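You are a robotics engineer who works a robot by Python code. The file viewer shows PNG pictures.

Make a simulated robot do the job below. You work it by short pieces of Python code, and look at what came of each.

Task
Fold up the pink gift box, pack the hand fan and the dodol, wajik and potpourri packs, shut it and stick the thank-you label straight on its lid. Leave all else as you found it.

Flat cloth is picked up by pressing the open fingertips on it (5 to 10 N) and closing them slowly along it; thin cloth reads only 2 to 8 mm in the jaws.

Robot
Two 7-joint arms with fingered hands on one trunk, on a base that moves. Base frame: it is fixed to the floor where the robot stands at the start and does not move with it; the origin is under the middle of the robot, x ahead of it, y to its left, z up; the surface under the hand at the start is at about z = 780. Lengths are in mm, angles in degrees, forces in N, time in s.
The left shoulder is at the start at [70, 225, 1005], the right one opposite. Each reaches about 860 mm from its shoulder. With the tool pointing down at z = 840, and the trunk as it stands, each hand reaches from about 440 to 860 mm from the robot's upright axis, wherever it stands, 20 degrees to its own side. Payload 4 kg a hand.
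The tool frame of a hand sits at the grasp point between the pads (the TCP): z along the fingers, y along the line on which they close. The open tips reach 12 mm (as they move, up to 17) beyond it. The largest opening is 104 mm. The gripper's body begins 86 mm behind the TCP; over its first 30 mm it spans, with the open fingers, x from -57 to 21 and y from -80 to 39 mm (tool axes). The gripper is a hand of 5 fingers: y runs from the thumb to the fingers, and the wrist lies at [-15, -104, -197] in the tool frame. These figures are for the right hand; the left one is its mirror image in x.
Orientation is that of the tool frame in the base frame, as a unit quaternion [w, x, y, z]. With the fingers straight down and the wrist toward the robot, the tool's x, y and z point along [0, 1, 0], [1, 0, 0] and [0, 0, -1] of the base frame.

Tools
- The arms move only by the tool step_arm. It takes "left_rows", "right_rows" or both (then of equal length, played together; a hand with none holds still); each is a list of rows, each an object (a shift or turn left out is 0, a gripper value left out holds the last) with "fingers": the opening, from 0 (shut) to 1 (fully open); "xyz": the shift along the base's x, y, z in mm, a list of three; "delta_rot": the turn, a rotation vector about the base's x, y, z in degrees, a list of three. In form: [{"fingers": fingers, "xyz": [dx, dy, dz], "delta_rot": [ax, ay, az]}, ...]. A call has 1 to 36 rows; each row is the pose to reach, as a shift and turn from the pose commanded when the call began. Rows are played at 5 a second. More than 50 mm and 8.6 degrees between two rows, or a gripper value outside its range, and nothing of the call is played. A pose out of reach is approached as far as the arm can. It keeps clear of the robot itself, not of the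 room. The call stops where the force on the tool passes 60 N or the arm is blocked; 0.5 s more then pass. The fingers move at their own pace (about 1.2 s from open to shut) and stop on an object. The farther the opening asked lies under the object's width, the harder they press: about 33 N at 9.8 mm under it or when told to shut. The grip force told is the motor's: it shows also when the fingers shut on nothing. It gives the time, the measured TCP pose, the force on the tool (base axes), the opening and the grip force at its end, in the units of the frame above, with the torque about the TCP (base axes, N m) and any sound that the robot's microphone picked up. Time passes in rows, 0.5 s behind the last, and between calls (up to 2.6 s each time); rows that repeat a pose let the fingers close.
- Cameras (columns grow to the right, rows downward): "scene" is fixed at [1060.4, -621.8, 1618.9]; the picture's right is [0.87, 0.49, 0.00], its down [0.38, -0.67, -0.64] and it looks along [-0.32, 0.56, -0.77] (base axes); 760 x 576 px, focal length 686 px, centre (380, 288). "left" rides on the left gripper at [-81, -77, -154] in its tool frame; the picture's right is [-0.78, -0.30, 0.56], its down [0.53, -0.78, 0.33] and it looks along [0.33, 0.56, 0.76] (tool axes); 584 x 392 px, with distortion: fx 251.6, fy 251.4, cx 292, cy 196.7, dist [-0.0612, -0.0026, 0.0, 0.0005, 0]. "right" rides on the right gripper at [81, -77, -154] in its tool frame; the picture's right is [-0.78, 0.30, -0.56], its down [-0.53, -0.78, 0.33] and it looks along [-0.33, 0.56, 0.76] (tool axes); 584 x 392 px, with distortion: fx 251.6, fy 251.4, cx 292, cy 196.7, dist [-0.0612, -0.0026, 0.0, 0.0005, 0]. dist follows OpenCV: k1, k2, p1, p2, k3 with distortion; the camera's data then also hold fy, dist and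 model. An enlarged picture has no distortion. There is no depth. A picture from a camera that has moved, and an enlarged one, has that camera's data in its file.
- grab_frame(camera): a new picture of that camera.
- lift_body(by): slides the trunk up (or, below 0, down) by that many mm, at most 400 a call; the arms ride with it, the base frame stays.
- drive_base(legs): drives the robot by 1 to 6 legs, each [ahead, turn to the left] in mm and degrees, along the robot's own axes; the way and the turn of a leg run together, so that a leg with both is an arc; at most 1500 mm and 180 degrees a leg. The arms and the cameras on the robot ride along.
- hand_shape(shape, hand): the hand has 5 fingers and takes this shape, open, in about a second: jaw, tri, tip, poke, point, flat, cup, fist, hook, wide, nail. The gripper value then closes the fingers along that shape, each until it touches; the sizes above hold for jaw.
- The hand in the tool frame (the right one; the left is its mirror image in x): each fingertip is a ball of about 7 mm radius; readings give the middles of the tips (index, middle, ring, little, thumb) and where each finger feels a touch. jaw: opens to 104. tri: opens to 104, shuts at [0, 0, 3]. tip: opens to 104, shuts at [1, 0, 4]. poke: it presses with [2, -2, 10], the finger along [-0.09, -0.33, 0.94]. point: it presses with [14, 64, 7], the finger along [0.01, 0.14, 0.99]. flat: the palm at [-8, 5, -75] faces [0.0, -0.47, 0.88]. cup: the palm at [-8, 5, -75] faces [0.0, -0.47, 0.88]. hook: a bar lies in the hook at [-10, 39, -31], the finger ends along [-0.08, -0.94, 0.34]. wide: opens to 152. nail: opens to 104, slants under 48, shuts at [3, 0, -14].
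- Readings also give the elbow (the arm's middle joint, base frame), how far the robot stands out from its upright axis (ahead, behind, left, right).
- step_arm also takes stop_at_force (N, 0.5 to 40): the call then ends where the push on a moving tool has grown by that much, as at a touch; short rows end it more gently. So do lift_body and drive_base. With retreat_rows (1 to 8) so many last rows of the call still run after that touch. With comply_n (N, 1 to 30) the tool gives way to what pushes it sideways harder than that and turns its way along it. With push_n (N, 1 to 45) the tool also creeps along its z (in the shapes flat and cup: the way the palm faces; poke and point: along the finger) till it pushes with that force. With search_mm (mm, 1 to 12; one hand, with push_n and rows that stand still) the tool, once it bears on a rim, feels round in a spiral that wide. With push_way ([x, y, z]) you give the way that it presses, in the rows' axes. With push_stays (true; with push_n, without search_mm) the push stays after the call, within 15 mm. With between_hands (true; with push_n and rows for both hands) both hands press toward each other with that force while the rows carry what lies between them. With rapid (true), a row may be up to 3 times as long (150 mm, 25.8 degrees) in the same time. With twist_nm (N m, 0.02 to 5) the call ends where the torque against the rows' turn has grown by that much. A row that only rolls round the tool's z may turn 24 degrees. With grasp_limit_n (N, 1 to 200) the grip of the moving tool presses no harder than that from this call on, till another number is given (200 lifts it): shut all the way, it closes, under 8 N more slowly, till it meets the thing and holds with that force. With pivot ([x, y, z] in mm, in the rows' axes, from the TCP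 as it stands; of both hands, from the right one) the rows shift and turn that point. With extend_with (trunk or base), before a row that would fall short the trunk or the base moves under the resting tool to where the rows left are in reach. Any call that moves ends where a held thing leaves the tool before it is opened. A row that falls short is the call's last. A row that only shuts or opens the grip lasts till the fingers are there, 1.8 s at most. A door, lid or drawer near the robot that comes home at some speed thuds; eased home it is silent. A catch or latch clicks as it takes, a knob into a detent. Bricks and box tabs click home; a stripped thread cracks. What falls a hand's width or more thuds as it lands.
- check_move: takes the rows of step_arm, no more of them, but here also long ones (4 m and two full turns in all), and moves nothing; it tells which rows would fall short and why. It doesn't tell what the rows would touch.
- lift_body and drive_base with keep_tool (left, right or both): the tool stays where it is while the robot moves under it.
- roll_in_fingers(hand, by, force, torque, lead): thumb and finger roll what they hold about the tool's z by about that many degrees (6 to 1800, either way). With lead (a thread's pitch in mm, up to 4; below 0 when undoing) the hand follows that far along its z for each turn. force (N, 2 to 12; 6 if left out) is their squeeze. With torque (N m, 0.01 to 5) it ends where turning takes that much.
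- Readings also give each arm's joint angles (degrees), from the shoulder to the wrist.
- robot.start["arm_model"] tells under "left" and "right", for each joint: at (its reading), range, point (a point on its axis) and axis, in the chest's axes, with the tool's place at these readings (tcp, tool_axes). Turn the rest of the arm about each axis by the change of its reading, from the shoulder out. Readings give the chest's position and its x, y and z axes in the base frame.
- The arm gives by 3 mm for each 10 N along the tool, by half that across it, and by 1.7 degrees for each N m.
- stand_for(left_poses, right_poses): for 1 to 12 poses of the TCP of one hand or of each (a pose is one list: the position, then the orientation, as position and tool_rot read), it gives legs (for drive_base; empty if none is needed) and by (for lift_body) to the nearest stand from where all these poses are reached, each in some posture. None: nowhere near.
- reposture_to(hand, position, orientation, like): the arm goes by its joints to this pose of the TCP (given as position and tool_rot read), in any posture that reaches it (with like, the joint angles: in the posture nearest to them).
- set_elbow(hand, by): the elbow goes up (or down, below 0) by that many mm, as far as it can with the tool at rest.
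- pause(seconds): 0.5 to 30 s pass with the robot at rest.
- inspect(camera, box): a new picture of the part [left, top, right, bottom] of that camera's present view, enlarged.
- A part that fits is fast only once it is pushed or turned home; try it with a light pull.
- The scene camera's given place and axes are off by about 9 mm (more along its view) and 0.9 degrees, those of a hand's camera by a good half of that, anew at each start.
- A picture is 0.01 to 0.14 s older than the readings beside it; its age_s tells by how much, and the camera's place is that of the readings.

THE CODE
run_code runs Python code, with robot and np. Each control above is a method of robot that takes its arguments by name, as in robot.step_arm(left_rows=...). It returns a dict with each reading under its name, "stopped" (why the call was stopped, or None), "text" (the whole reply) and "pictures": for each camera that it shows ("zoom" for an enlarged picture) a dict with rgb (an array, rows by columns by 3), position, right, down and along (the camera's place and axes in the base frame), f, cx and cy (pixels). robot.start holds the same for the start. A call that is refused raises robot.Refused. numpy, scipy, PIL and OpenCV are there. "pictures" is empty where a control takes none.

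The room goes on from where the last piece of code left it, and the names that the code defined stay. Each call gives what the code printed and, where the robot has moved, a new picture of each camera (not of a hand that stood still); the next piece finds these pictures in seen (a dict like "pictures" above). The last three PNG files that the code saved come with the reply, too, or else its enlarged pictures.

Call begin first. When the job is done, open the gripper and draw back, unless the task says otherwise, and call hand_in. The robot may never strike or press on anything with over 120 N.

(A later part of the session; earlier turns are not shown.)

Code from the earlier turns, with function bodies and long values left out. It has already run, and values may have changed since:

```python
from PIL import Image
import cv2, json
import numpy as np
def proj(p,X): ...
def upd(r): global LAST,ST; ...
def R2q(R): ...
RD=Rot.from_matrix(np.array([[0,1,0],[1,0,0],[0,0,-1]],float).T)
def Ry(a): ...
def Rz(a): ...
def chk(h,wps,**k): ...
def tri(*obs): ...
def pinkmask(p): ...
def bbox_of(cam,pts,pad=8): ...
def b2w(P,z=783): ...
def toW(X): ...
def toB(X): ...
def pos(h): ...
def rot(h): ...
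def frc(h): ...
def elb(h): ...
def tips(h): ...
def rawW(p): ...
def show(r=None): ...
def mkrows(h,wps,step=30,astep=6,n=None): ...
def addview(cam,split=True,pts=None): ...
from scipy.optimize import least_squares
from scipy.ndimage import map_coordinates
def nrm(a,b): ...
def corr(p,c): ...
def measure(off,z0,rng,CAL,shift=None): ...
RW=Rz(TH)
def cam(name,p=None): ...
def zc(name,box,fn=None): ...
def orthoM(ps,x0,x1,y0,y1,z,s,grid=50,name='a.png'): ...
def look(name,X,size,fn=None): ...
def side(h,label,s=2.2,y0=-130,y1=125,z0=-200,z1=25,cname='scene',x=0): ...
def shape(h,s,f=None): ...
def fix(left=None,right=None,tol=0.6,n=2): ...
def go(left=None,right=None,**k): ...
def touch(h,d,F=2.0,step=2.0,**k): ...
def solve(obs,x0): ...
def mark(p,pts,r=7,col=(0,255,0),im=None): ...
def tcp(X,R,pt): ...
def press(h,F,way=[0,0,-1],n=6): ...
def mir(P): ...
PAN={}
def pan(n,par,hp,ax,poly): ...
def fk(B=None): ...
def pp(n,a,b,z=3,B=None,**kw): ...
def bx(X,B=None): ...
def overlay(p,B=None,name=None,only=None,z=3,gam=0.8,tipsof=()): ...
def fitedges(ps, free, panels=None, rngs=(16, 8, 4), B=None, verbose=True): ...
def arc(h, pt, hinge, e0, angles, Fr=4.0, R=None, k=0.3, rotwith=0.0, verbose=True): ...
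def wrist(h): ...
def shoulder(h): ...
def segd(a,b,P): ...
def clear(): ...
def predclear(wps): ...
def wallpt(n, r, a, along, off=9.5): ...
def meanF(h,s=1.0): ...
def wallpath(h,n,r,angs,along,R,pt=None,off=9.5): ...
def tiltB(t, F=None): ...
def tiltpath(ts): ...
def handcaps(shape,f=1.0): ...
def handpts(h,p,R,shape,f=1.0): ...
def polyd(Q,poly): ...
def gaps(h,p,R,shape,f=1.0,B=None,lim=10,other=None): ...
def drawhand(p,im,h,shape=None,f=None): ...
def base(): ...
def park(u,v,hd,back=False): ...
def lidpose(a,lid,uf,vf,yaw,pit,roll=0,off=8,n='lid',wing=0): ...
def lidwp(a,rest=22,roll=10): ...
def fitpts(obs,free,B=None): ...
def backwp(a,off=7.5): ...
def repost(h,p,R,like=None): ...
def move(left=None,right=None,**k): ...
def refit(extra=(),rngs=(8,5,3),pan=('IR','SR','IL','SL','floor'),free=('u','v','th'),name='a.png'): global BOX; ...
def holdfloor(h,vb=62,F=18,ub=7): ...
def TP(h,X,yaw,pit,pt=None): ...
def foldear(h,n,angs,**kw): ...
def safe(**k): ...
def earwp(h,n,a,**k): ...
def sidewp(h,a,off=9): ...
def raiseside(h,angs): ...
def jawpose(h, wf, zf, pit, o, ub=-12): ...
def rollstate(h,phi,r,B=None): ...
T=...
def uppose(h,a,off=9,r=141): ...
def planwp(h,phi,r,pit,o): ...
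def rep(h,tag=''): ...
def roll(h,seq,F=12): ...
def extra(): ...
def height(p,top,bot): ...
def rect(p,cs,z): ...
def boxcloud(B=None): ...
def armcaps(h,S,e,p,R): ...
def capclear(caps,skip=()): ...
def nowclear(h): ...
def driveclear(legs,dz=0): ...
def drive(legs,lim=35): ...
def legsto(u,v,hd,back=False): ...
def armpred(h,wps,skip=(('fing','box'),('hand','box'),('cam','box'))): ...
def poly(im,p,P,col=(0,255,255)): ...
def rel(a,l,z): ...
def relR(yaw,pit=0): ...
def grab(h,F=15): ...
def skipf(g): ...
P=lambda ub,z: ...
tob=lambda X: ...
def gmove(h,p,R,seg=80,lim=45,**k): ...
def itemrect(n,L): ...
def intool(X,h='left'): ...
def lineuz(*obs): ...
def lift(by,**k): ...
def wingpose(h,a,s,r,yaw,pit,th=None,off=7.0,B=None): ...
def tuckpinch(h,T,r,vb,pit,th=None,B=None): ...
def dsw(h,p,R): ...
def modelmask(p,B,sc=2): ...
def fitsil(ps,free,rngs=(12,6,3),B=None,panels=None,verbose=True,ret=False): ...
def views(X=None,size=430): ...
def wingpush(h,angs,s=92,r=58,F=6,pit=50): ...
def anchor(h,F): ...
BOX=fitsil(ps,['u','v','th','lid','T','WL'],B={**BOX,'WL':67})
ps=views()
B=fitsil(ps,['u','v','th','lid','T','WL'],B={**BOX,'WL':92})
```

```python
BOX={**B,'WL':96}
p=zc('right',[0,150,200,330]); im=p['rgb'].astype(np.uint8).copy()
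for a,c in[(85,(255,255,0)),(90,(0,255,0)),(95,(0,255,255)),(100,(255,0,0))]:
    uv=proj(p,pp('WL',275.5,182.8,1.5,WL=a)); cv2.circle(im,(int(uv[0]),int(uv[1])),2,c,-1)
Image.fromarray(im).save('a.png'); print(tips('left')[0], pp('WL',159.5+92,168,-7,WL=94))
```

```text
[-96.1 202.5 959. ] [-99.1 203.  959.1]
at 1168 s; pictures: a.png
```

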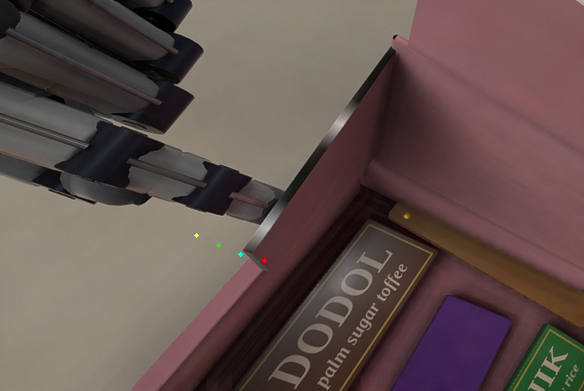

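```python
wingpush('left',[80,65,50,40])
go(left=(pos('left')+[10,70,20],None),step=20)
ps=views(); BOX=fitsil(ps,['u','v','th','lid','T','WL'],B={**BOX,'WL':58})
move(right=(pos('right')+[0,0,2.5],None),quiet=True); move(right=(None,None,0.35),hold=3,quiet=True)
go(right=[(pos('right')+[0,0,80],None),(np.array([-60,-110,1130.]),Rz(20)*RD),(np.array([-90,-220,1050.]),Rz(60)*Ry(-20)*RD)],step=20)
shape('right','point',1.0)
ps=views(); BOX=fitsil(ps,['u','v','th','lid','T','WL'])
overlay(ps[1],name='b.png'); overlay(ps[2],name='c.png')
W0=wingpose('right',0,92,58,92,50,off=9.3); hp=tuckpinch('left',0,24,15,0)
print(dsw('right',*W0[:2]),armpred('right',[(W0[0]+[14,-80,30],W0[1]),W0[:2]]))
chk('right',[(W0[0]+[14,-80,30],W0[1]),W0[:2]]+[wingpose('right',a,92,58,y,50)[:2] for a,y in[(45,90),(95,80)]])
chk('left',[(np.array([-80,330,1100.]),Rz(-40)*Ry(-10)*RD),(np.array([-60,280,1130.]),Rz(-20)*RD),(hp[0]+[0,0,80],hp[1]),hp[:2]])
```

```text
40 F [ 0.6 -0.2 -0.6] hold [-0.2  0.3  9.4] 
l p [-45.1 357.4 929.3] z [-0.01, -0.76, -0.65] y [-0.0, -0.65, 0.76] F [-0.3 -0.3  0.4] w 0.0 g 0.1 j [26, 36, -14, 54, 123, -101, -102] e [-321, 504, 1051]
r p [ -36.    72.  1041.4] z [0.0, 0.0, -1.0] y [1.0, 0.01, 0.0] F [ 1.1 -0.8  9.2] w 0.1 g 25.0 j [72, 25, -82, 118, 39, -97, 86] e [-152, -253, 1199]
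fit {(0, 'floor'): 3, (0, 'F'): 3, (0, 'B'): 32, (0, 'lid'): 11, (0, 'SL'): 16, (0, 'PL'): 6, (0, 'WL'): 10, (0, 'FER'): 1, (0, 'SR'): 7, (1, 'floor'): 16, (1, 'F'): 8, (1, 'B'): 3, (1, 'lid'): 16, (1, 'T'): 27, (1, 'FEL'): 3, (1, 'SL'): 27, (1, 'WL'): 21, (1, 'PR'): 7, (2, 'F'): 2, (2, 'T'): 28, (2, 'SL'): 16, (2, 'PL'): 3, (2, 'WL'): 19, (2, 'SR'): 10, (2, 'PR'): 10, (2, 'WR'): 20} med 0.45 {'u': -126.1, 'v': 89.5, 'th': -1.6, 'lid': -1.7, 'T': 1.2, 'WL': 60.8}
l p [-45.3 357.3 929.4] z [-0.0, -0.76, -0.65] y [0.0, -0.65, 0.76] F [-0.7 -0.  -1.1] w 0.0 g 0.1 j [26, 36, -14, 54, 123, -101, -102] e [-321, 503, 1051]
r p [ -89.3 -220.5 1050.1] z [0.16, 0.3, -0.94] y [0.47, 0.82, 0.35] F [-0.8 -0.2 -0.4] w 34.5 g 0.1 j [55, 94, -73, 114, 142, -37, -74] e [-439, -468, 1294]
fit {(0, 'floor'): 3, (0, 'F'): 3, (0, 'B'): 32, (0, 'lid'): 11, (0, 'SL'): 12, (0, 'PL'): 5, (0, 'WL'): 10, (0, 'FER'): 1, (0, 'SR'): 7, (1, 'floor'): 16, (1, 'F'): 8, (1, 'B'): 9, (1, 'lid'): 16, (1, 'T'): 39, (1, 'FEL'): 1, (1, 'BEL'): 2, (1, 'SL'): 35, (1, 'WL'): 21, (1, 'PR'): 13, (2, 'F'): 39, (2, 'B'): 7, (2, 'T'): 27, (2, 'FEL'): 1, (2, 'SL'): 21, (2, 'PL'): 17, (2, 'WL'): 23, (2, 'BER'): 4, (2, 'SR'): 19, (2, 'WR'): 26} med 0.5 {'u': -126.3, 'v': 90.2, 'th': -2.0, 'lid': 0.0, 'T': -0.5, 'WL': 60.5}
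584.6792330145641 ({'card': (-48, 'fa'), 'box': (192, 'fa'), 'disp': (226, 'fa')}, array([-242., -364., 1163.]), 585)
every row is in reach
right fingertips at the last pose, as now bent (base frame): [[388.0, 219.0, 956.0], [414.0, 131.0, 939.0], [429.0, 125.0, 941.0], [441.0, 122.0, 943.0], [385.0, 178.0, 949.0]]
every row is in reach
left fingertips at the last pose, as now bent (base frame): [[486.0, 358.0, 1041.0], [413.0, 366.0, 1099.0], [407.0, 380.0, 1103.0], [405.0, 392.0, 1108.0], [456.0, 346.0, 1068.0]]
at 1184 s; pictures: scene, right, left, b.png, c.png
```

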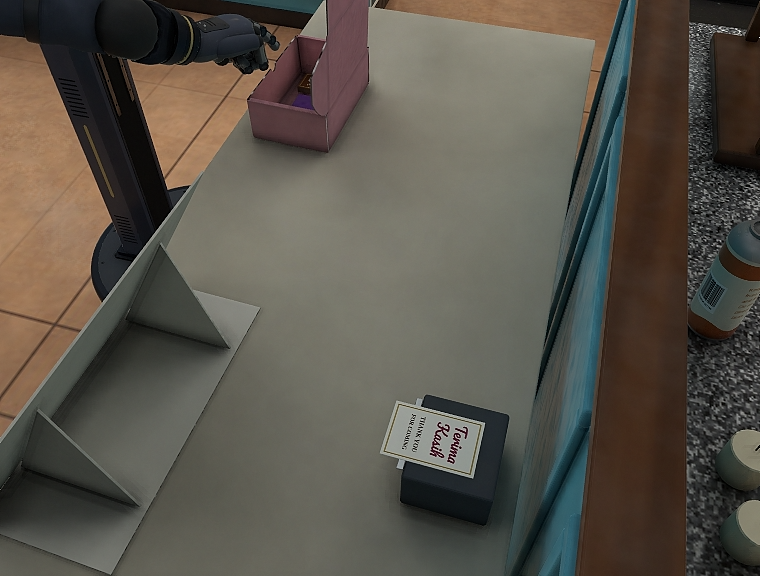

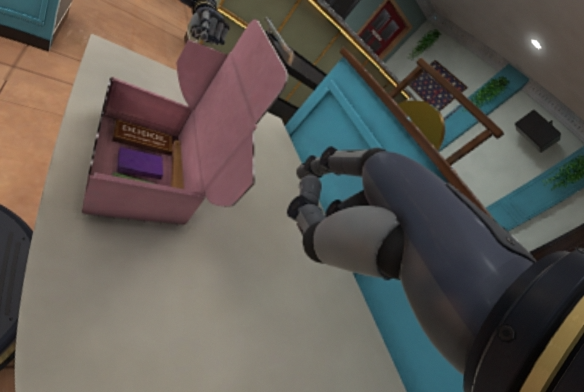

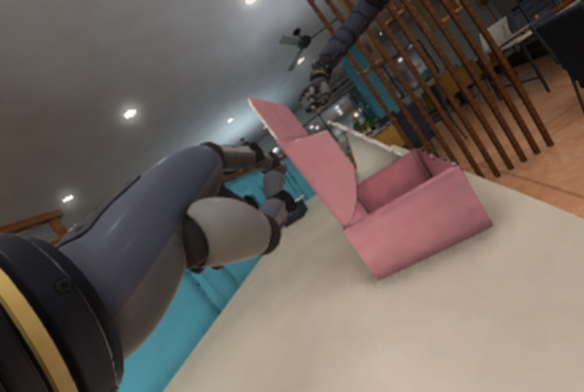

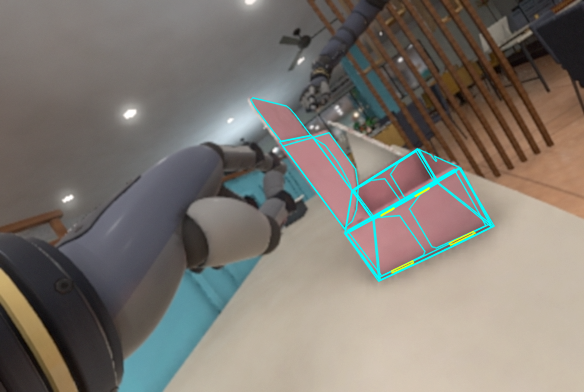

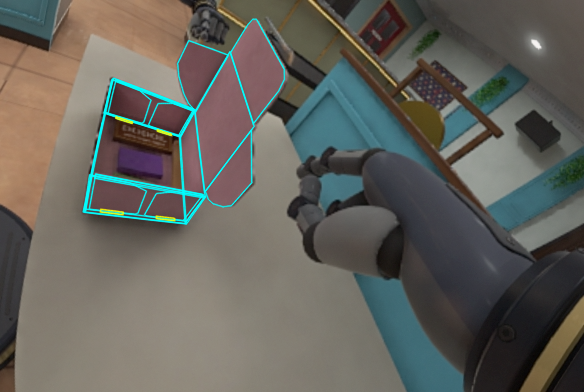

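```python
go(left=[(np.array([-150,470,1000.]),Rz(-75)*Ry(-35)*RD)],step=25)
shape('right','jaw',37/104)
qr=jawpose('right',3.5+26,40,0,37,ub=-5)
wps=[(qr[0]+[-25,-40,130],qr[1]),(qr[0]+[0,0,70],qr[1]),qr[:2]]
print(gaps('right',qr[0],qr[1],'jaw',qr[2]),armpred('right',wps))
go(right=wps[:2],step=20); go(right=wps[2],step=12,stop_at_force=4); print(LAST['stopped'],nowclear('right'))
grab('right',15)
d=np.array([8,130,0.]); p0=pos('right').copy(); R=Rz(2)*rot('right')
print(armpred('right',[(p0+d,R)]))
move(right=(p0+d,R),step=8,hold=1)
move(right=(None,None,37/104),hold=3,quiet=True)
go(right=[(pos('right')+[-3,0,70],None),(pos('right')+[-40,-130,150],Rz(70)*Ry(-20)*RD)],step=15)
ps=[look('scene',[-118,220,835],430),cam('left'),cam('right')]
B=fitsil(ps,['u','v','th','lid','T','WL'],rngs=(25,12,6,3),B={**BOX,'u':BOX['u']+8,'v':BOX['v']+130,'th':0})
overlay(ps[0],B,name='a.png');overlay(ps[1],B,name='b.png'); overlay(ps[2],B,name='c.png')
```

```text
l p [-149.3  470.3  999.5] z [0.14, -0.56, -0.82] y [0.21, -0.79, 0.57] F [-0.4 -0.1 -0.3] w 0.0 g 0.1 j [-16, 58, 17, 90, 132, -85, -90] e [-487, 596, 1120]
r p [ -88.8 -219.9 1050.4] z [0.16, 0.3, -0.94] y [0.47, 0.81, 0.34] F [-1.   0.6  0.3] w 0.0 g 0.0 j [55, 94, -73, 114, 142, -37, -75] e [-438, -468, 1296]
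{} ({'card': (124, 'hand'), 'box': (34, 'fa'), 'disp': (438, 'fing')}, array([-236., -370., 1187.]), 420)
l p [-149.1  470.4  999.5] z [0.15, -0.56, -0.82] y [0.21, -0.79, 0.57] F [-0.4  0.2 -0.5] w 0.0 g 0.1 j [-16, 58, 17, 90, 132, -85, -90] e [-487, 596, 1120]
r p [-135.2  -26.4  893.9] z [-0.0, 0.0, -1.0] y [0.03, 1.0, 0.0] F [-0.2 -0.3  0.2] w 36.8 g 0.1 j [54, 55, -85, 115, 82, -45, -36] e [-273, -392, 1172]
l p [-149.3  470.5  999.5] z [0.14, -0.56, -0.82] y [0.21, -0.79, 0.57] F [-0.1  0.4 -0.4] w 0.0 g 0.1 j [-17, 58, 17, 90, 132, -85, -90] e [-487, 596, 1120]
r p [-136.2  -27.2  822.5] z [-0.0, 0.0, -1.0] y [0.03, 1.0, 0.0] F [0.1 0.1 0. ] w 36.8 g 0.1 j [49, 50, -88, 105, 81, -38, -42] e [-272, -376, 1142]
None {'card': (147, 'fa'), 'box': (-52, 'fing'), 'disp': (494, 'fa')}
l p [-149.4  470.5  999.5] z [0.14, -0.56, -0.82] y [0.21, -0.79, 0.57] F [-0.5  0.2  0.2] w 0.0 g 0.2 j [-17, 58, 17, 90, 132, -85, -90] e [-487, 596, 1120]
r p [-136.5  -27.1  822.7] z [-0.0, 0.0, -1.0] y [0.03, 1.0, 0.0] F [ 0.3 -0.3  1.2] w 3.2 g 14.9 j [49, 50, -88, 105, 82, -38, -43] e [-272, -376, 1142]
touch [[6.9, 2.3, 4.4], [-10.6, 2.4, 2.4], [-27.6, 1.0, 1.3], [-41.8, 1.1, -12.1], [-0.1, -8.0, 2.7]]
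({'card': (134, 'ua'), 'box': (9, 'fa'), 'disp': (496, 'ua')}, array([-218., -283., 1100.]), 451)
l p [-149.3  470.6  999.4] z [0.14, -0.56, -0.82] y [0.21, -0.79, 0.57] F [ 0.3 -0.6  0.4] w 0.0 g 0.0 j [-17, 58, 17, 90, 132, -85, -90] e [-487, 596, 1120]
r p [-128.6  102.3  822.8] z [0.0, 0.0, -1.0] y [0.0, 1.0, 0.0] F [-1.4 -1.   0.6] w 3.1 g 14.8 j [51, 30, -89, 98, 68, -42, -25] e [-216, -282, 1103]
l p [-149.5  470.3  999.6] z [0.14, -0.56, -0.82] y [0.21, -0.79, 0.57] F [-0.1  0.4  0.3] w 0.0 g 0.2 j [-17, 58, 17, 90, 132, -85, -90] e [-487, 596, 1120]
r p [-169.4  -26.7  972.7] z [0.12, 0.33, -0.94] y [0.32, 0.88, 0.35] F [-0.1  0.4 -0.8] w 37.7 g 0.1 j [44, 74, -78, 133, 74, -19, -19] e [-361, -447, 1209]
fit {(0, 'floor'): 21, (0, 'F'): 8, (0, 'B'): 32, (0, 'lid'): 2, (0, 'SL'): 11, (0, 'PL'): 3, (0, 'WL'): 1, (0, 'FER'): 2, (0, 'SR'): 9, (1, 'floor'): 43, (1, 'F'): 35, (1, 'lid'): 8, (1, 'T'): 17, (1, 'SL'): 24, (1, 'WL'): 8, (1, 'FER'): 10, (1, 'SR'): 29, (1, 'PR'): 16, (1, 'WR'): 32, (2, 'floor'): 11, (2, 'F'): 20, (2, 'T'): 27, (2, 'FEL'): 10, (2, 'SL'): 9, (2, 'WL'): 29, (2, 'SR'): 25, (2, 'WR'): 14} med 0.68 {'u': -105.6, 'v': 216.6, 'th': -7.0, 'lid': 1.9, 'T': -1.4, 'WL': 65.5}
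at 1213 s; pictures: scene, right, left, a.png, b.png, c.png
```

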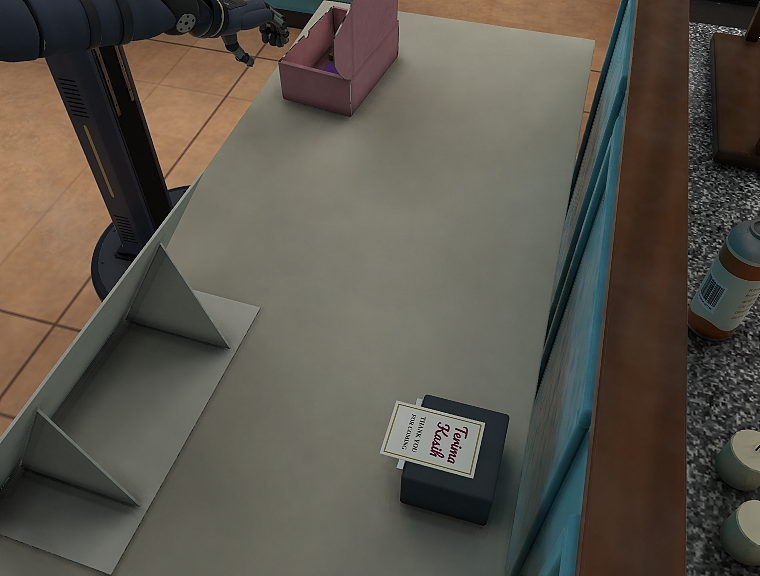

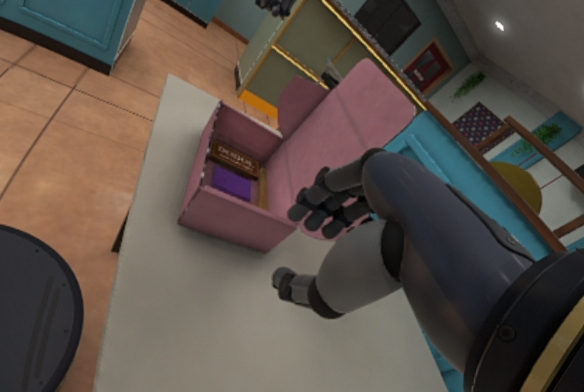

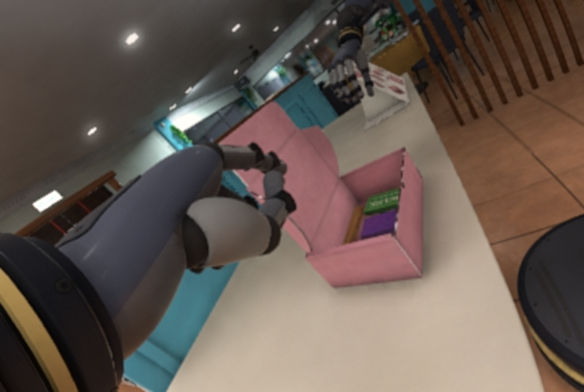

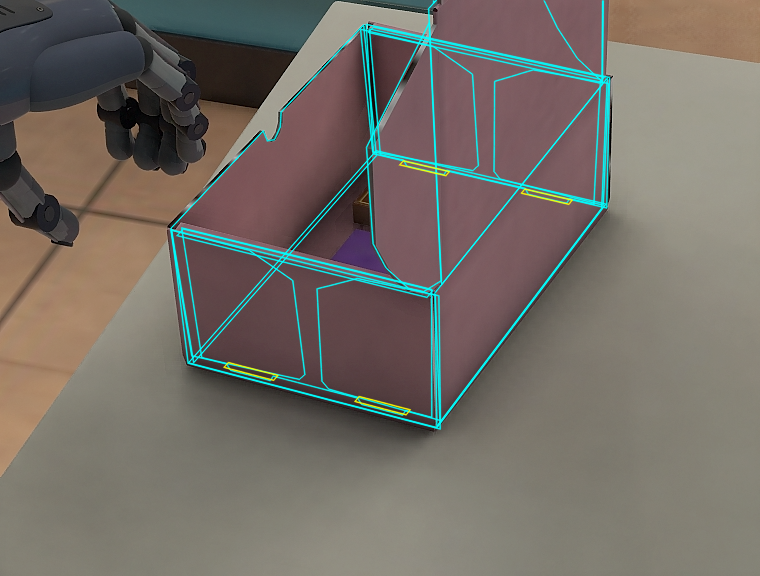

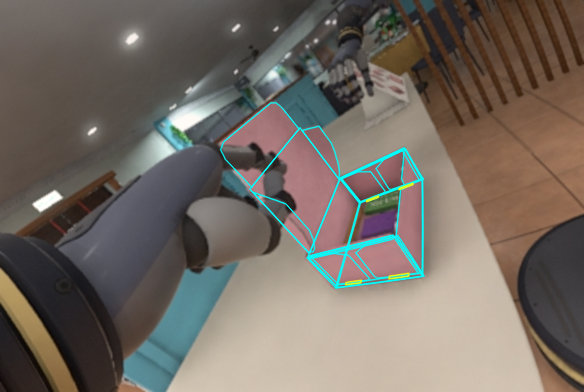

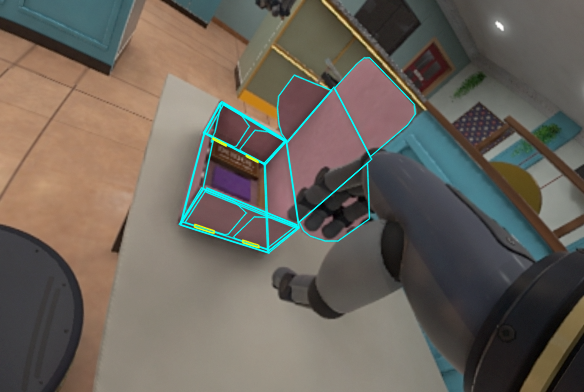

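```python
BOX={**B,'WL':61}
go(right=(rel(400,-300,1010),Rz(70)*Ry(-30)*RD),left=(rel(390,370,1010),Rz(-70)*Ry(-30)*RD),step=25)
lift(150)
drive([[-200,0]]); T=bx([-390,0,780]); drive(legsto(T[0],T[1],-7)); lift(-150); show()
shape('right','point',1.0); shape('left','jaw',0.35)
ps=views(); BOX=fitsil(ps,['u','v','th','lid','T','WL'])
W0=wingpose('right',0,92,58,92,50,off=9.3); hp=tuckpinch('left',0,24,15,0)
wr=[(W0[0]+[8,-80,30],W0[1]),(W0[0]+[10,0,0],W0[1])]
wl=[(bx([20,250,1110]),Rz(-40)*Ry(-10)*RD),(bx([50,190,1130]),Rz(-25)*RD),(hp[0]+[0,0,80],hp[1])]
print(dsw('right',*W0[:2]),armpred('right',wr),armpred('left',wl,skip=()))
chk('right',wr+[wingpose('right',a,92,58,y,50)[:2] for a,y in[(45,90),(95,80)]])
chk('left',wl+[hp[:2]])
```

```text
l p [-135.4  463.6 1009.5] z [0.17, -0.47, -0.86] y [0.29, -0.81, 0.5] F [ 0.5 -0.7  0.7] w 0.0 g 0.1 j [-19, 60, 19, 96, 128, -77, -84] e [-494, 603, 1138]
r p [-118.7 -206.4 1010. ] z [0.17, 0.47, -0.87] y [0.3, 0.81, 0.5] F [-0.1  0.1 -0.5] w 37.7 g 0.0 j [-18, 57, 15, 108, 121, -65, -74] e [-479, -420, 1120]
shoulder z 1439.0 
{'card': (193, 'rfing'), 'box': (187, 'lfing'), 'disp': (523, 'rfing')} (array([-722.,   86.]), np.float64(0.6))
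base [-717.9   83.7    1.3] 
{'card': (260, 'rfa'), 'box': (30, 'rfing'), 'disp': (587, 'rfa')} (array([-493.,  264.]), np.float64(-7.0))
Traceback (most recent call last):
  File "code166", line 4, in <module>
    drive([[-200,0]]); T=bx([-390,0,780]); drive(legsto(T[0],T[1],-7)); lift(-150); show()
                                           ~~~~~^^^^^^^^^^^^^^^^^^^^^^
  File "code111", line 40, in drive
    if min(v[0] for v in w.values())<lim: raise RuntimeError('drive clearance')
                                          ^^^^^^^^^^^^^^^^^^^^^^^^^^^^^^^^^^^^^
RuntimeError: drive clearance
at 1222 s; pictures: scene, right, left
```

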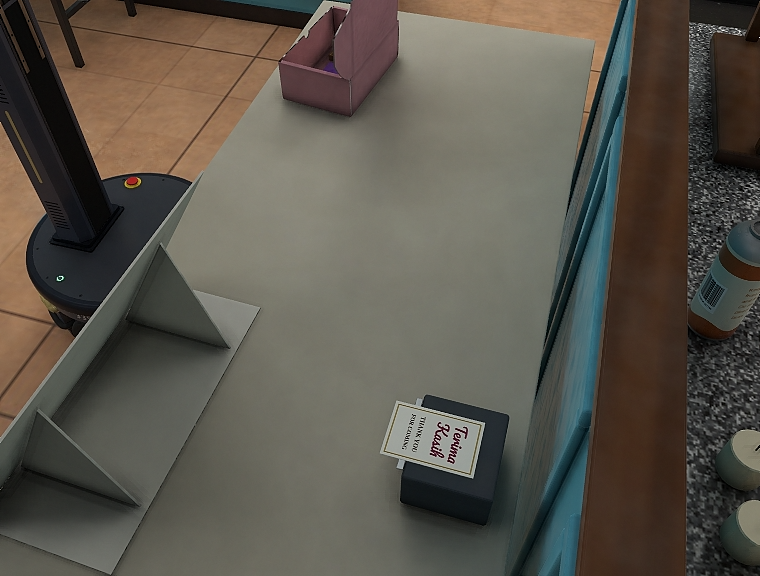

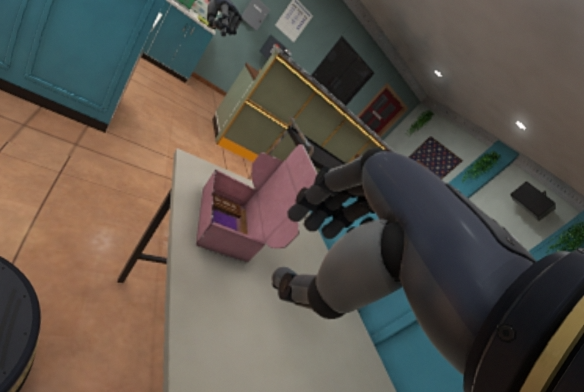

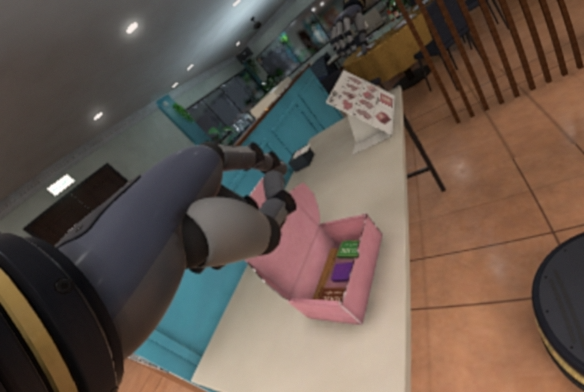

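```python
drive(legsto(T[0],T[1],-7),lim=25); lift(-150); show()
shape('right','point',1.0); shape('left','jaw',0.35)
ps=views(); BOX=fitsil(ps,['u','v','th','lid','T','WL'])
W0=wingpose('right',0,92,58,92,50,off=9.3); hp=tuckpinch('left',0,24,15,0)
wr=[(W0[0]+[8,-80,30],W0[1]),(W0[0]+[10,0,0],W0[1])]
wl=[(bx([20,270,1110]),Rz(-40)*Ry(-10)*RD),(bx([50,190,1130]),Rz(-25)*RD),(hp[0]+[0,0,80],hp[1])]
print(dsw('right',*W0[:2]),armpred('right',wr),armpred('left',wl,skip=()))
chk('right',wr+[wingpose('right',a,92,58,y,50)[:2] for a,y in[(45,90),(95,80)]])
chk('left',wl+[hp[:2]])
```

```text
{'card': (260, 'rfa'), 'box': (30, 'rfing'), 'disp': (587, 'rfa')} (array([-493.,  264.]), np.float64(-7.0))
base [-496.2  257.8   -8.2] 
shoulder z 1290.0 
l p [ -60.3  569.8 1009.4] z [0.09, -0.5, -0.86] y [0.16, -0.85, 0.51] F [ 0.  -0.2  0.2] w 0.0 g 0.0 j [-20, 60, 19, 96, 129, -77, -84] e [-395, 763, 1135]
r p [-145.9  -94.2 1010.1] z [0.24, 0.44, -0.87] y [0.42, 0.76, 0.5] F [ 0.1  0.1 -0.5] w 37.7 g 0.1 j [-18, 58, 15, 108, 121, -65, -74] e [-536, -249, 1122]
fit {(0, 'floor'): 11, (0, 'F'): 3, (0, 'B'): 21, (0, 'lid'): 2, (0, 'SL'): 12, (0, 'PL'): 2, (0, 'WL'): 1, (0, 'FER'): 3, (0, 'SR'): 9, (1, 'floor'): 46, (1, 'F'): 39, (1, 'B'): 1, (1, 'lid'): 16, (1, 'T'): 49, (1, 'SL'): 27, (1, 'WL'): 15, (1, 'FER'): 16, (1, 'SR'): 46, (1, 'PR'): 27, (1, 'WR'): 16, (2, 'floor'): 48, (2, 'F'): 37, (2, 'B'): 7, (2, 'T'): 56, (2, 'FEL'): 16, (2, 'SL'): 7, (2, 'WL'): 32, (2, 'BER'): 5, (2, 'SR'): 18, (2, 'WR'): 24} med 0.73 {'u': -107.3, 'v': 216.6, 'th': -7.5, 'lid': 1.0, 'T': 0.1, 'WL': 63.5}
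593.0002578906849 ({'card': (66, 'fa'), 'box': (189, 'fa'), 'disp': (311, 'fa')}, array([-294., -200., 1112.]), 600) ({'card': (587, 'cam'), 'box': (-3, 'fing'), 'disp': (805, 'fing')}, array([ -80.,  548., 1243.]), 349)
every row is in reach
right fingertips at the last pose, as now bent (base frame): [[365.0, 341.0, 956.0], [383.0, 251.0, 938.0], [397.0, 244.0, 941.0], [409.0, 240.0, 943.0], [359.0, 300.0, 948.0]]
every row is in reach
left fingertips at the last pose, as now bent (base frame): [[436.0, 474.0, 1038.0], [435.0, 491.0, 1038.0], [434.0, 507.0, 1042.0], [434.0, 523.0, 1054.0], [385.0, 474.0, 1039.0]]
at 1236 s; pictures: scene, right, left, 1332_zoom.png
```

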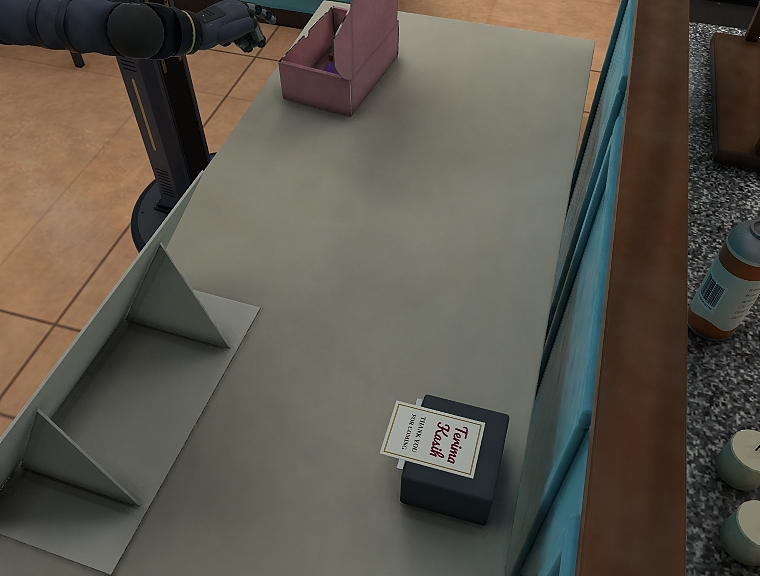

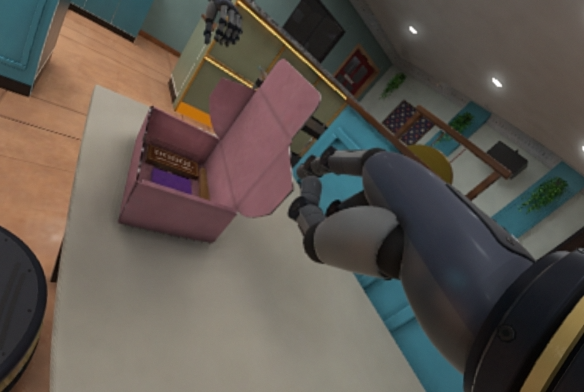

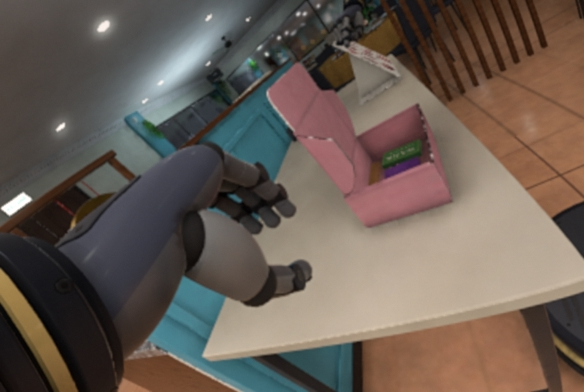

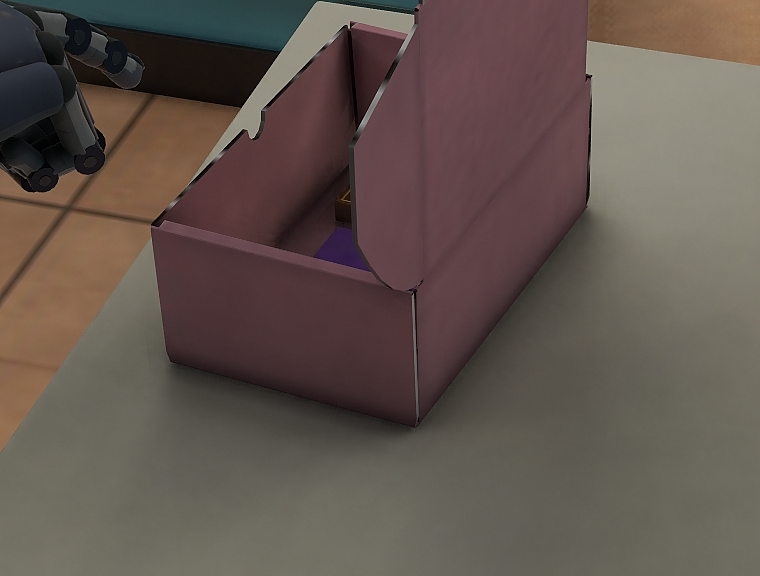

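```python
Rh=Rz(-4)*hp[1]; wl[2]=(hp[0]+[0,0,80],Rh)
go(right=wr,step=20); print(nowclear('right'))
go(left=wl,step=20)
go(left=(hp[0],Rh),step=10,stop_at_force=4); print(LAST['stopped'])
grab('left',25)
anchor('left',9)
ps=views(); BOX=fitsil(ps,['u','v','th','lid','T','WL'])
overlay(ps[2],name='c.png',tipsof=['right'])
```

```text
l p [ -61.5  569.6 1008.2] z [0.09, -0.5, -0.86] y [0.16, -0.85, 0.51] F [-0.8  0.7  0.2] w 35.3 g 0.1 j [-20, 60, 19, 96, 129, -77, -84] e [-390, 761, 1135]
r p [-20.3  -3.7 907.8] z [0.07, 0.76, -0.65] y [0.06, 0.64, 0.76] F [-0.7  0.1  0.1] w 0.2 g 0.0 j [31, 28, -20, 49, 120, -96, -104] e [-309, -146, 1045]
{'card': (157, 'fa'), 'box': (11, 'fing'), 'disp': (357, 'fa')}
l p [ -25.7  223.6 1123.2] z [-0.0, -0.0, -1.0] y [0.98, -0.2, -0.0] F [ 0.2 -0.   0.5] w 35.3 g 0.1 j [78, 26, -71, 122, 49, -104, 80] e [-86, 553, 1231]
r p [-20.4  -3.9 907.6] z [0.07, 0.76, -0.65] y [0.06, 0.64, 0.76] F [ 0.3  0.5 -0.2] w 0.2 g 0.2 j [31, 28, -20, 49, 120, -96, -104] e [-309, -146, 1045]
l p [ -28.2  221.3 1041.4] z [-0.0, 0.0, -1.0] y [0.98, -0.19, -0.0] F [-0.2  1.2  0.3] w 35.3 g 0.0 j [70, 27, -79, 122, 38, -97, 82] e [-99, 562, 1190]
r p [-20.4  -3.9 907.6] z [0.07, 0.76, -0.65] y [0.06, 0.64, 0.76] F [ 0.1 -0.4 -0.6] w 0.2 g 0.0 j [31, 28, -20, 48, 120, -96, -105] e [-309, -146, 1045]
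None
l p [ -27.9  221.4 1041. ] z [-0.0, -0.0, -1.0] y [0.98, -0.19, -0.0] F [0.1 0.5 0.1] w 0.1 g 25.1 j [70, 27, -79, 122, 38, -97, 82] e [-99, 562, 1190]
r p [-20.3  -3.8 907.6] z [0.07, 0.76, -0.65] y [0.06, 0.64, 0.76] F [-0.7 -0.6  0.9] w 0.2 g 0.0 j [31, 28, -20, 48, 120, -96, -105] e [-309, -146, 1045]
touch [[-6.5, -0.1, 4.1], [11.1, -2.2, 3.1], [27.2, -3.4, 2.0], None, [0.2, -4.0, 2.7]]
anchor [ 0.1 -0.8  9. ] [ -28.6  219.4 1040.2]
fit {(0, 'floor'): 24, (0, 'F'): 3, (0, 'B'): 31, (0, 'lid'): 2, (0, 'SL'): 9, (0, 'PL'): 3, (0, 'WL'): 1, (0, 'FER'): 2, (0, 'SR'): 9, (1, 'T'): 16, (1, 'SL'): 10, (1, 'PL'): 5, (1, 'WL'): 3, (1, 'SR'): 17, (1, 'PR'): 4, (1, 'WR'): 19, (2, 'floor'): 4, (2, 'F'): 33, (2, 'B'): 9, (2, 'T'): 16, (2, 'SL'): 27, (2, 'PL'): 31, (2, 'IL'): 1, (2, 'WL'): 40, (2, 'FER'): 4, (2, 'BER'): 2, (2, 'SR'): 23, (2, 'WR'): 17} med 0.37 {'u': -108.4, 'v': 216.2, 'th': -6.5, 'lid': 2.7, 'T': -2.0, 'WL': 66.1}
at 1264 s; pictures: scene, right, left, c.png
```

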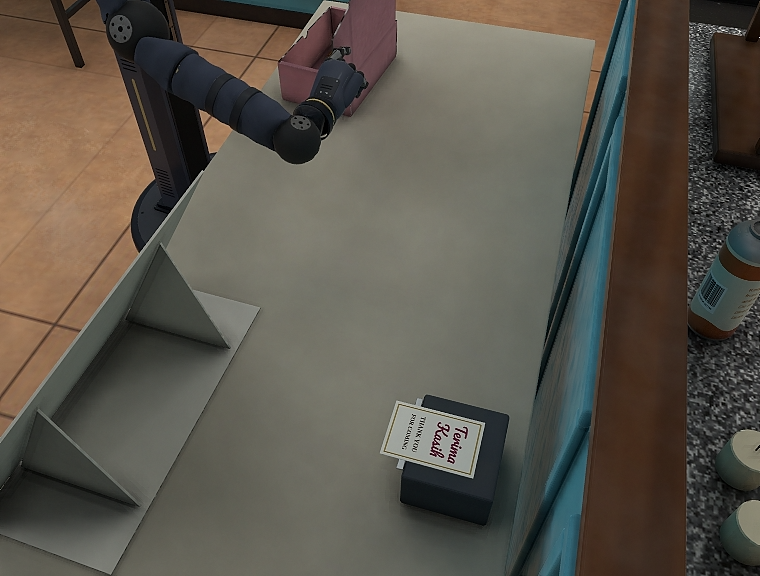

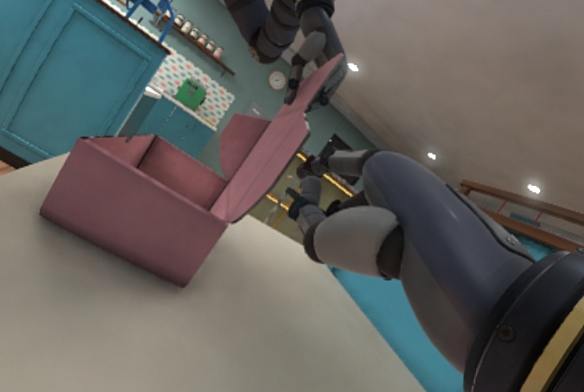

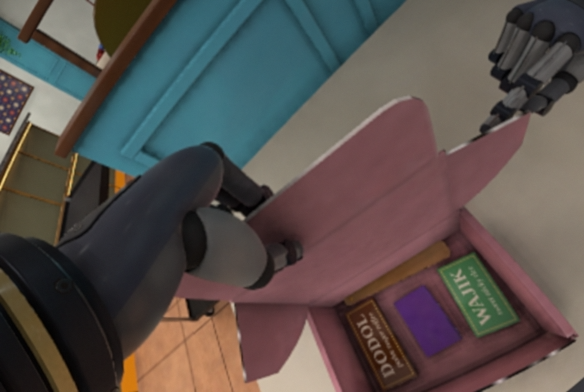

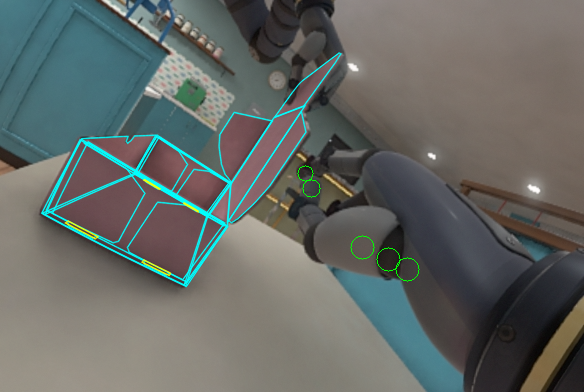

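```python
def wingpush(h,angs,s=92,r=58,F=6,pit=50,off=9.0):
    ws=[wingpose(h,a,s,r,np.interp(a,[0,20,95],[92,92,80]),pit,off=off)[:2] for a in angs]
    move(**{h:ws},step=5,hold=2,stop_at_force=F,quiet=True); o='right' if h=='left' else 'left'
    print(angs[-1],'F',frc(h),'hold',frc(o),LAST['stopped'] or '')
wingpush('right',[0,10,20,30]); wingpush('right',[40,50])
ps=views(); BOX=fitsil(ps,['u','v','th','lid','T','WR'],B={**BOX,'WR':45})
wingpush('right',[60,70])
ps=views(); BOX=fitsil(ps,['u','v','th','lid','T','WR'],B={**BOX,'WR':70})
wingpush('right',[80,88,97])
ps=views(); BOX=fitsil(ps,['u','v','th','lid','T'],B={**BOX,'WR':97})
p=zc('left',[380,120,584,330]); im=p['rgb'].astype(np.uint8).copy()
for a,c in[(85,(255,255,0)),(90,(0,255,0)),(95,(0,255,255)),(100,(255,0,0))]:
    uv=proj(p,pp('WR',275.5,-182.8,1.5,WR=a)); cv2.circle(im,(int(uv[0]),int(uv[1])),2,c,-1)
Image.fromarray(im).save('a.png')
```

```text
30 F [ 1.6 -1.9  1.1] hold [-1.3  0.9  9.8] 
50 F [ 1.7 -2.8 -1.2] hold [-1.2 -0.1 10.2] 
fit {(0, 'floor'): 20, (0, 'F'): 2, (0, 'B'): 31, (0, 'lid'): 2, (0, 'SL'): 9, (0, 'WL'): 1, (0, 'SR'): 2, (1, 'T'): 15, (1, 'SL'): 10, (1, 'PL'): 9, (1, 'WL'): 3, (1, 'SR'): 12, (1, 'PR'): 2, (1, 'WR'): 19, (2, 'floor'): 3, (2, 'F'): 23, (2, 'B'): 9, (2, 'lid'): 4, (2, 'T'): 20, (2, 'SL'): 32, (2, 'PL'): 32, (2, 'IL'): 5, (2, 'WL'): 40, (2, 'BER'): 4, (2, 'SR'): 19, (2, 'WR'): 4} med 0.5 {'u': -112.2, 'v': 220.3, 'th': -8.9, 'lid': 2.1, 'T': -3.3, 'WR': 41.5}
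70 F [ 1.1 -3.   0.8] hold [-0.6  0.5  9. ] 
fit {(0, 'floor'): 19, (0, 'B'): 28, (0, 'lid'): 2, (0, 'SL'): 9, (0, 'WL'): 1, (0, 'WR'): 4, (1, 'F'): 1, (1, 'T'): 13, (1, 'SL'): 10, (1, 'PL'): 10, (1, 'WL'): 2, (1, 'SR'): 8, (1, 'PR'): 1, (1, 'WR'): 18, (2, 'floor'): 13, (2, 'F'): 18, (2, 'B'): 1, (2, 'lid'): 7, (2, 'T'): 17, (2, 'SL'): 28, (2, 'PL'): 32, (2, 'IL'): 1, (2, 'WL'): 39, (2, 'SR'): 25, (2, 'WR'): 7} med 0.51 {'u': -112.6, 'v': 221.0, 'th': -8.9, 'lid': 2.1, 'T': -3.2, 'WR': 71.7}
97 F [-0.7 -1.5 -1. ] hold [0.7 0.8 8.7] 
fit {(0, 'floor'): 16, (0, 'B'): 17, (0, 'lid'): 2, (0, 'SL'): 9, (0, 'WL'): 1, (0, 'SR'): 1, (0, 'WR'): 7, (1, 'T'): 14, (1, 'SL'): 10, (1, 'PL'): 9, (1, 'WL'): 2, (1, 'SR'): 8, (1, 'WR'): 8, (2, 'floor'): 8, (2, 'F'): 44, (2, 'lid'): 2, (2, 'T'): 18, (2, 'FEL'): 3, (2, 'SL'): 29, (2, 'PL'): 30, (2, 'WL'): 33, (2, 'SR'): 16, (2, 'WR'): 2} med 0.68 {'u': -114.1, 'v': 221.4, 'th': -9.1, 'lid': 0.9, 'T': -0.8}
at 1273 s; pictures: scene, right, a.png
```

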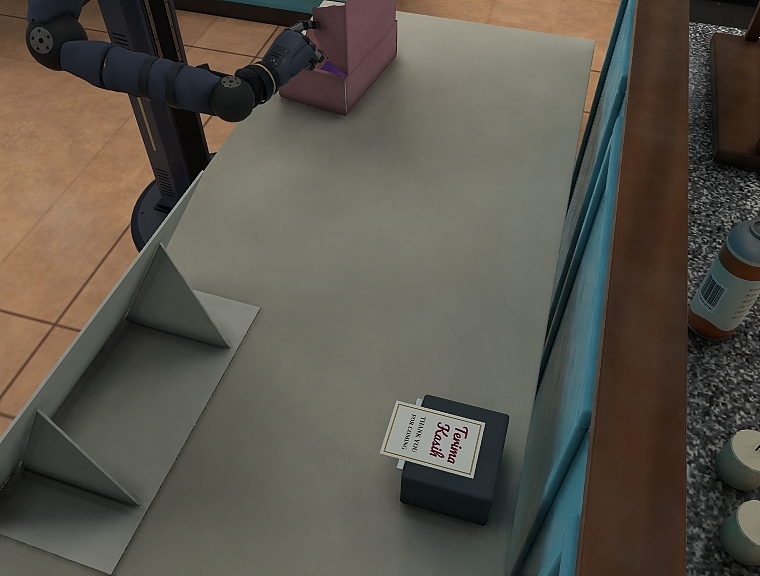

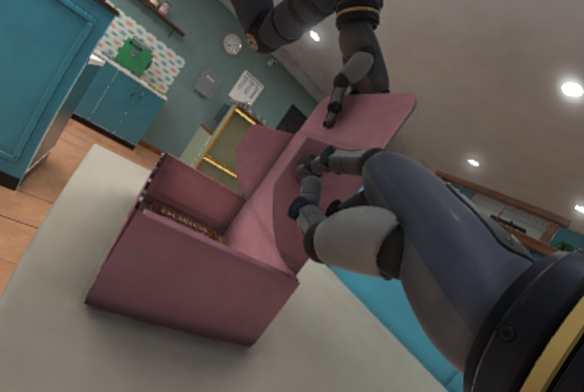

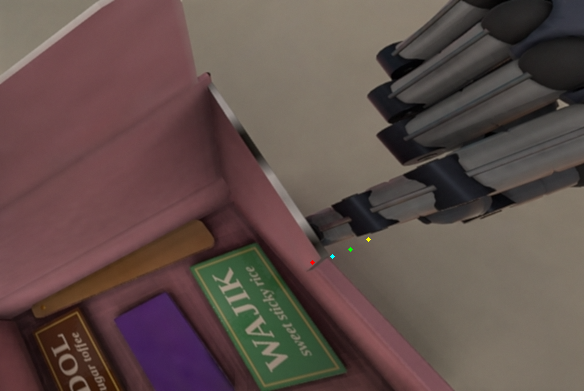

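```python
wingpush('right',[80,65,50,40])
go(right=(pos('right')+[-30,-50,20],None),step=20)
move(left=(pos('left')+[0,0,2.5],None),quiet=True); move(left=(None,None,0.35),hold=3,quiet=True)
go(left=(pos('left')+[0,0,75],None),step=15)
shape('left','tri',0.3)
ps=views(); BOX=fitsil(ps,['u','v','th','lid','T','WL','WR'],B={**BOX,'WR':61,'WL':63})
overlay(ps[2],name='c.png'); overlay(ps[1],name='b.png')
TA=[0,8,16,25,35,45,55,65,75,85,93,100]
tp=[tuckpinch('left',T,58,10,np.interp(T,[0,50,100],[6,50,90])) for T in TA]
chk('left',[t[:2] for t in tp])
for t in tp[::3]+tp[-1:]: print(t[0],gaps('left',t[0],t[1],'tri',0.0,B=t[2],lim=10))
r=robot.stand_for(left_poses=[toB(t[0]).tolist()+R2q(RW*t[1]) for t in tp]); print(r['text'])
```

```text
40 F [ 0.8 -0.4  0.4] hold [-0.1 -0.4 10. ] 
l p [ -28.   221.4 1040.2] z [0.0, -0.0, -1.0] y [0.98, -0.21, 0.0] F [ 0.1 -0.2 10.5] w 0.1 g 25.3 j [69, 27, -79, 122, 38, -96, 82] e [-95, 562, 1185]
r p [-113.   -38.   927.6] z [0.14, 0.75, -0.65] y [0.11, 0.64, 0.76] F [ 1.  -0.4 -1.1] w 0.2 g 0.1 j [8, 40, -9, 76, 127, -89, -99] e [-434, -189, 1038]
l p [ -30.5  221.5 1113. ] z [0.0, -0.01, -1.0] y [0.98, -0.21, 0.0] F [ 0.2 -0.8 -0.5] w 35.4 g 0.0 j [76, 25, -71, 122, 47, -104, 80] e [-87, 550, 1221]
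r p [-110.5  -35.7  927.8] z [0.14, 0.75, -0.65] y [0.11, 0.64, 0.76] F [-0.4 -0.  -0.4] w 0.2 g 0.1 j [8, 40, -9, 76, 127, -89, -99] e [-434, -190, 1040]
fit {(0, 'floor'): 26, (0, 'B'): 29, (0, 'lid'): 2, (0, 'SL'): 9, (0, 'WL'): 1, (0, 'WR'): 4, (1, 'T'): 16, (1, 'SL'): 12, (1, 'PL'): 12, (1, 'WL'): 13, (1, 'SR'): 5, (1, 'WR'): 15, (2, 'floor'): 10, (2, 'F'): 17, (2, 'B'): 9, (2, 'lid'): 5, (2, 'T'): 25, (2, 'SL'): 31, (2, 'PL'): 32, (2, 'IL'): 14, (2, 'WL'): 38, (2, 'BER'): 5, (2, 'SR'): 23, (2, 'WR'): 5} med 0.74 {'u': -113.2, 'v': 221.7, 'th': -8.9, 'lid': 2.3, 'T': -3.6, 'WL': 63.1, 'WR': 59.6}
every row is in reach
left fingertips at the last pose, as now bent (base frame): [[347.0, 461.0, 1025.0], [345.0, 478.0, 1026.0], [285.0, 489.0, 996.0], [278.0, 499.0, 995.0], [345.0, 469.0, 980.0]]
[ -38.3  220.1 1075.1] {'th3-T': -2, 'idx3-T': -2, 'mid3-T': -2, 'th2-T': 7, 'idx2-T': 9}
[ -63.7  224.1 1068.9] {'th3-T': -2, 'idx3-T': -2, 'mid3-T': -1, 'th2-T': 6, 'idx2-T': 10}
[ -87.3  227.8 1048.2] {'th3-T': -2, 'idx3-T': -2, 'mid3-T': -2, 'th2-T': 5}
[ -97.5  229.4 1018.4] {'th3-T': -2, 'idx3-T': -2, 'mid3-T': -2, 'th2-T': 3}
[ -96.7  229.3 1002.6] {'th3-T': -2, 'idx3-T': -2, 'mid3-T': -2, 'th2-T': 2}
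legs: []
by: 0.0
at 1285 s; pictures: scene, right, left, c.png, b.png
```

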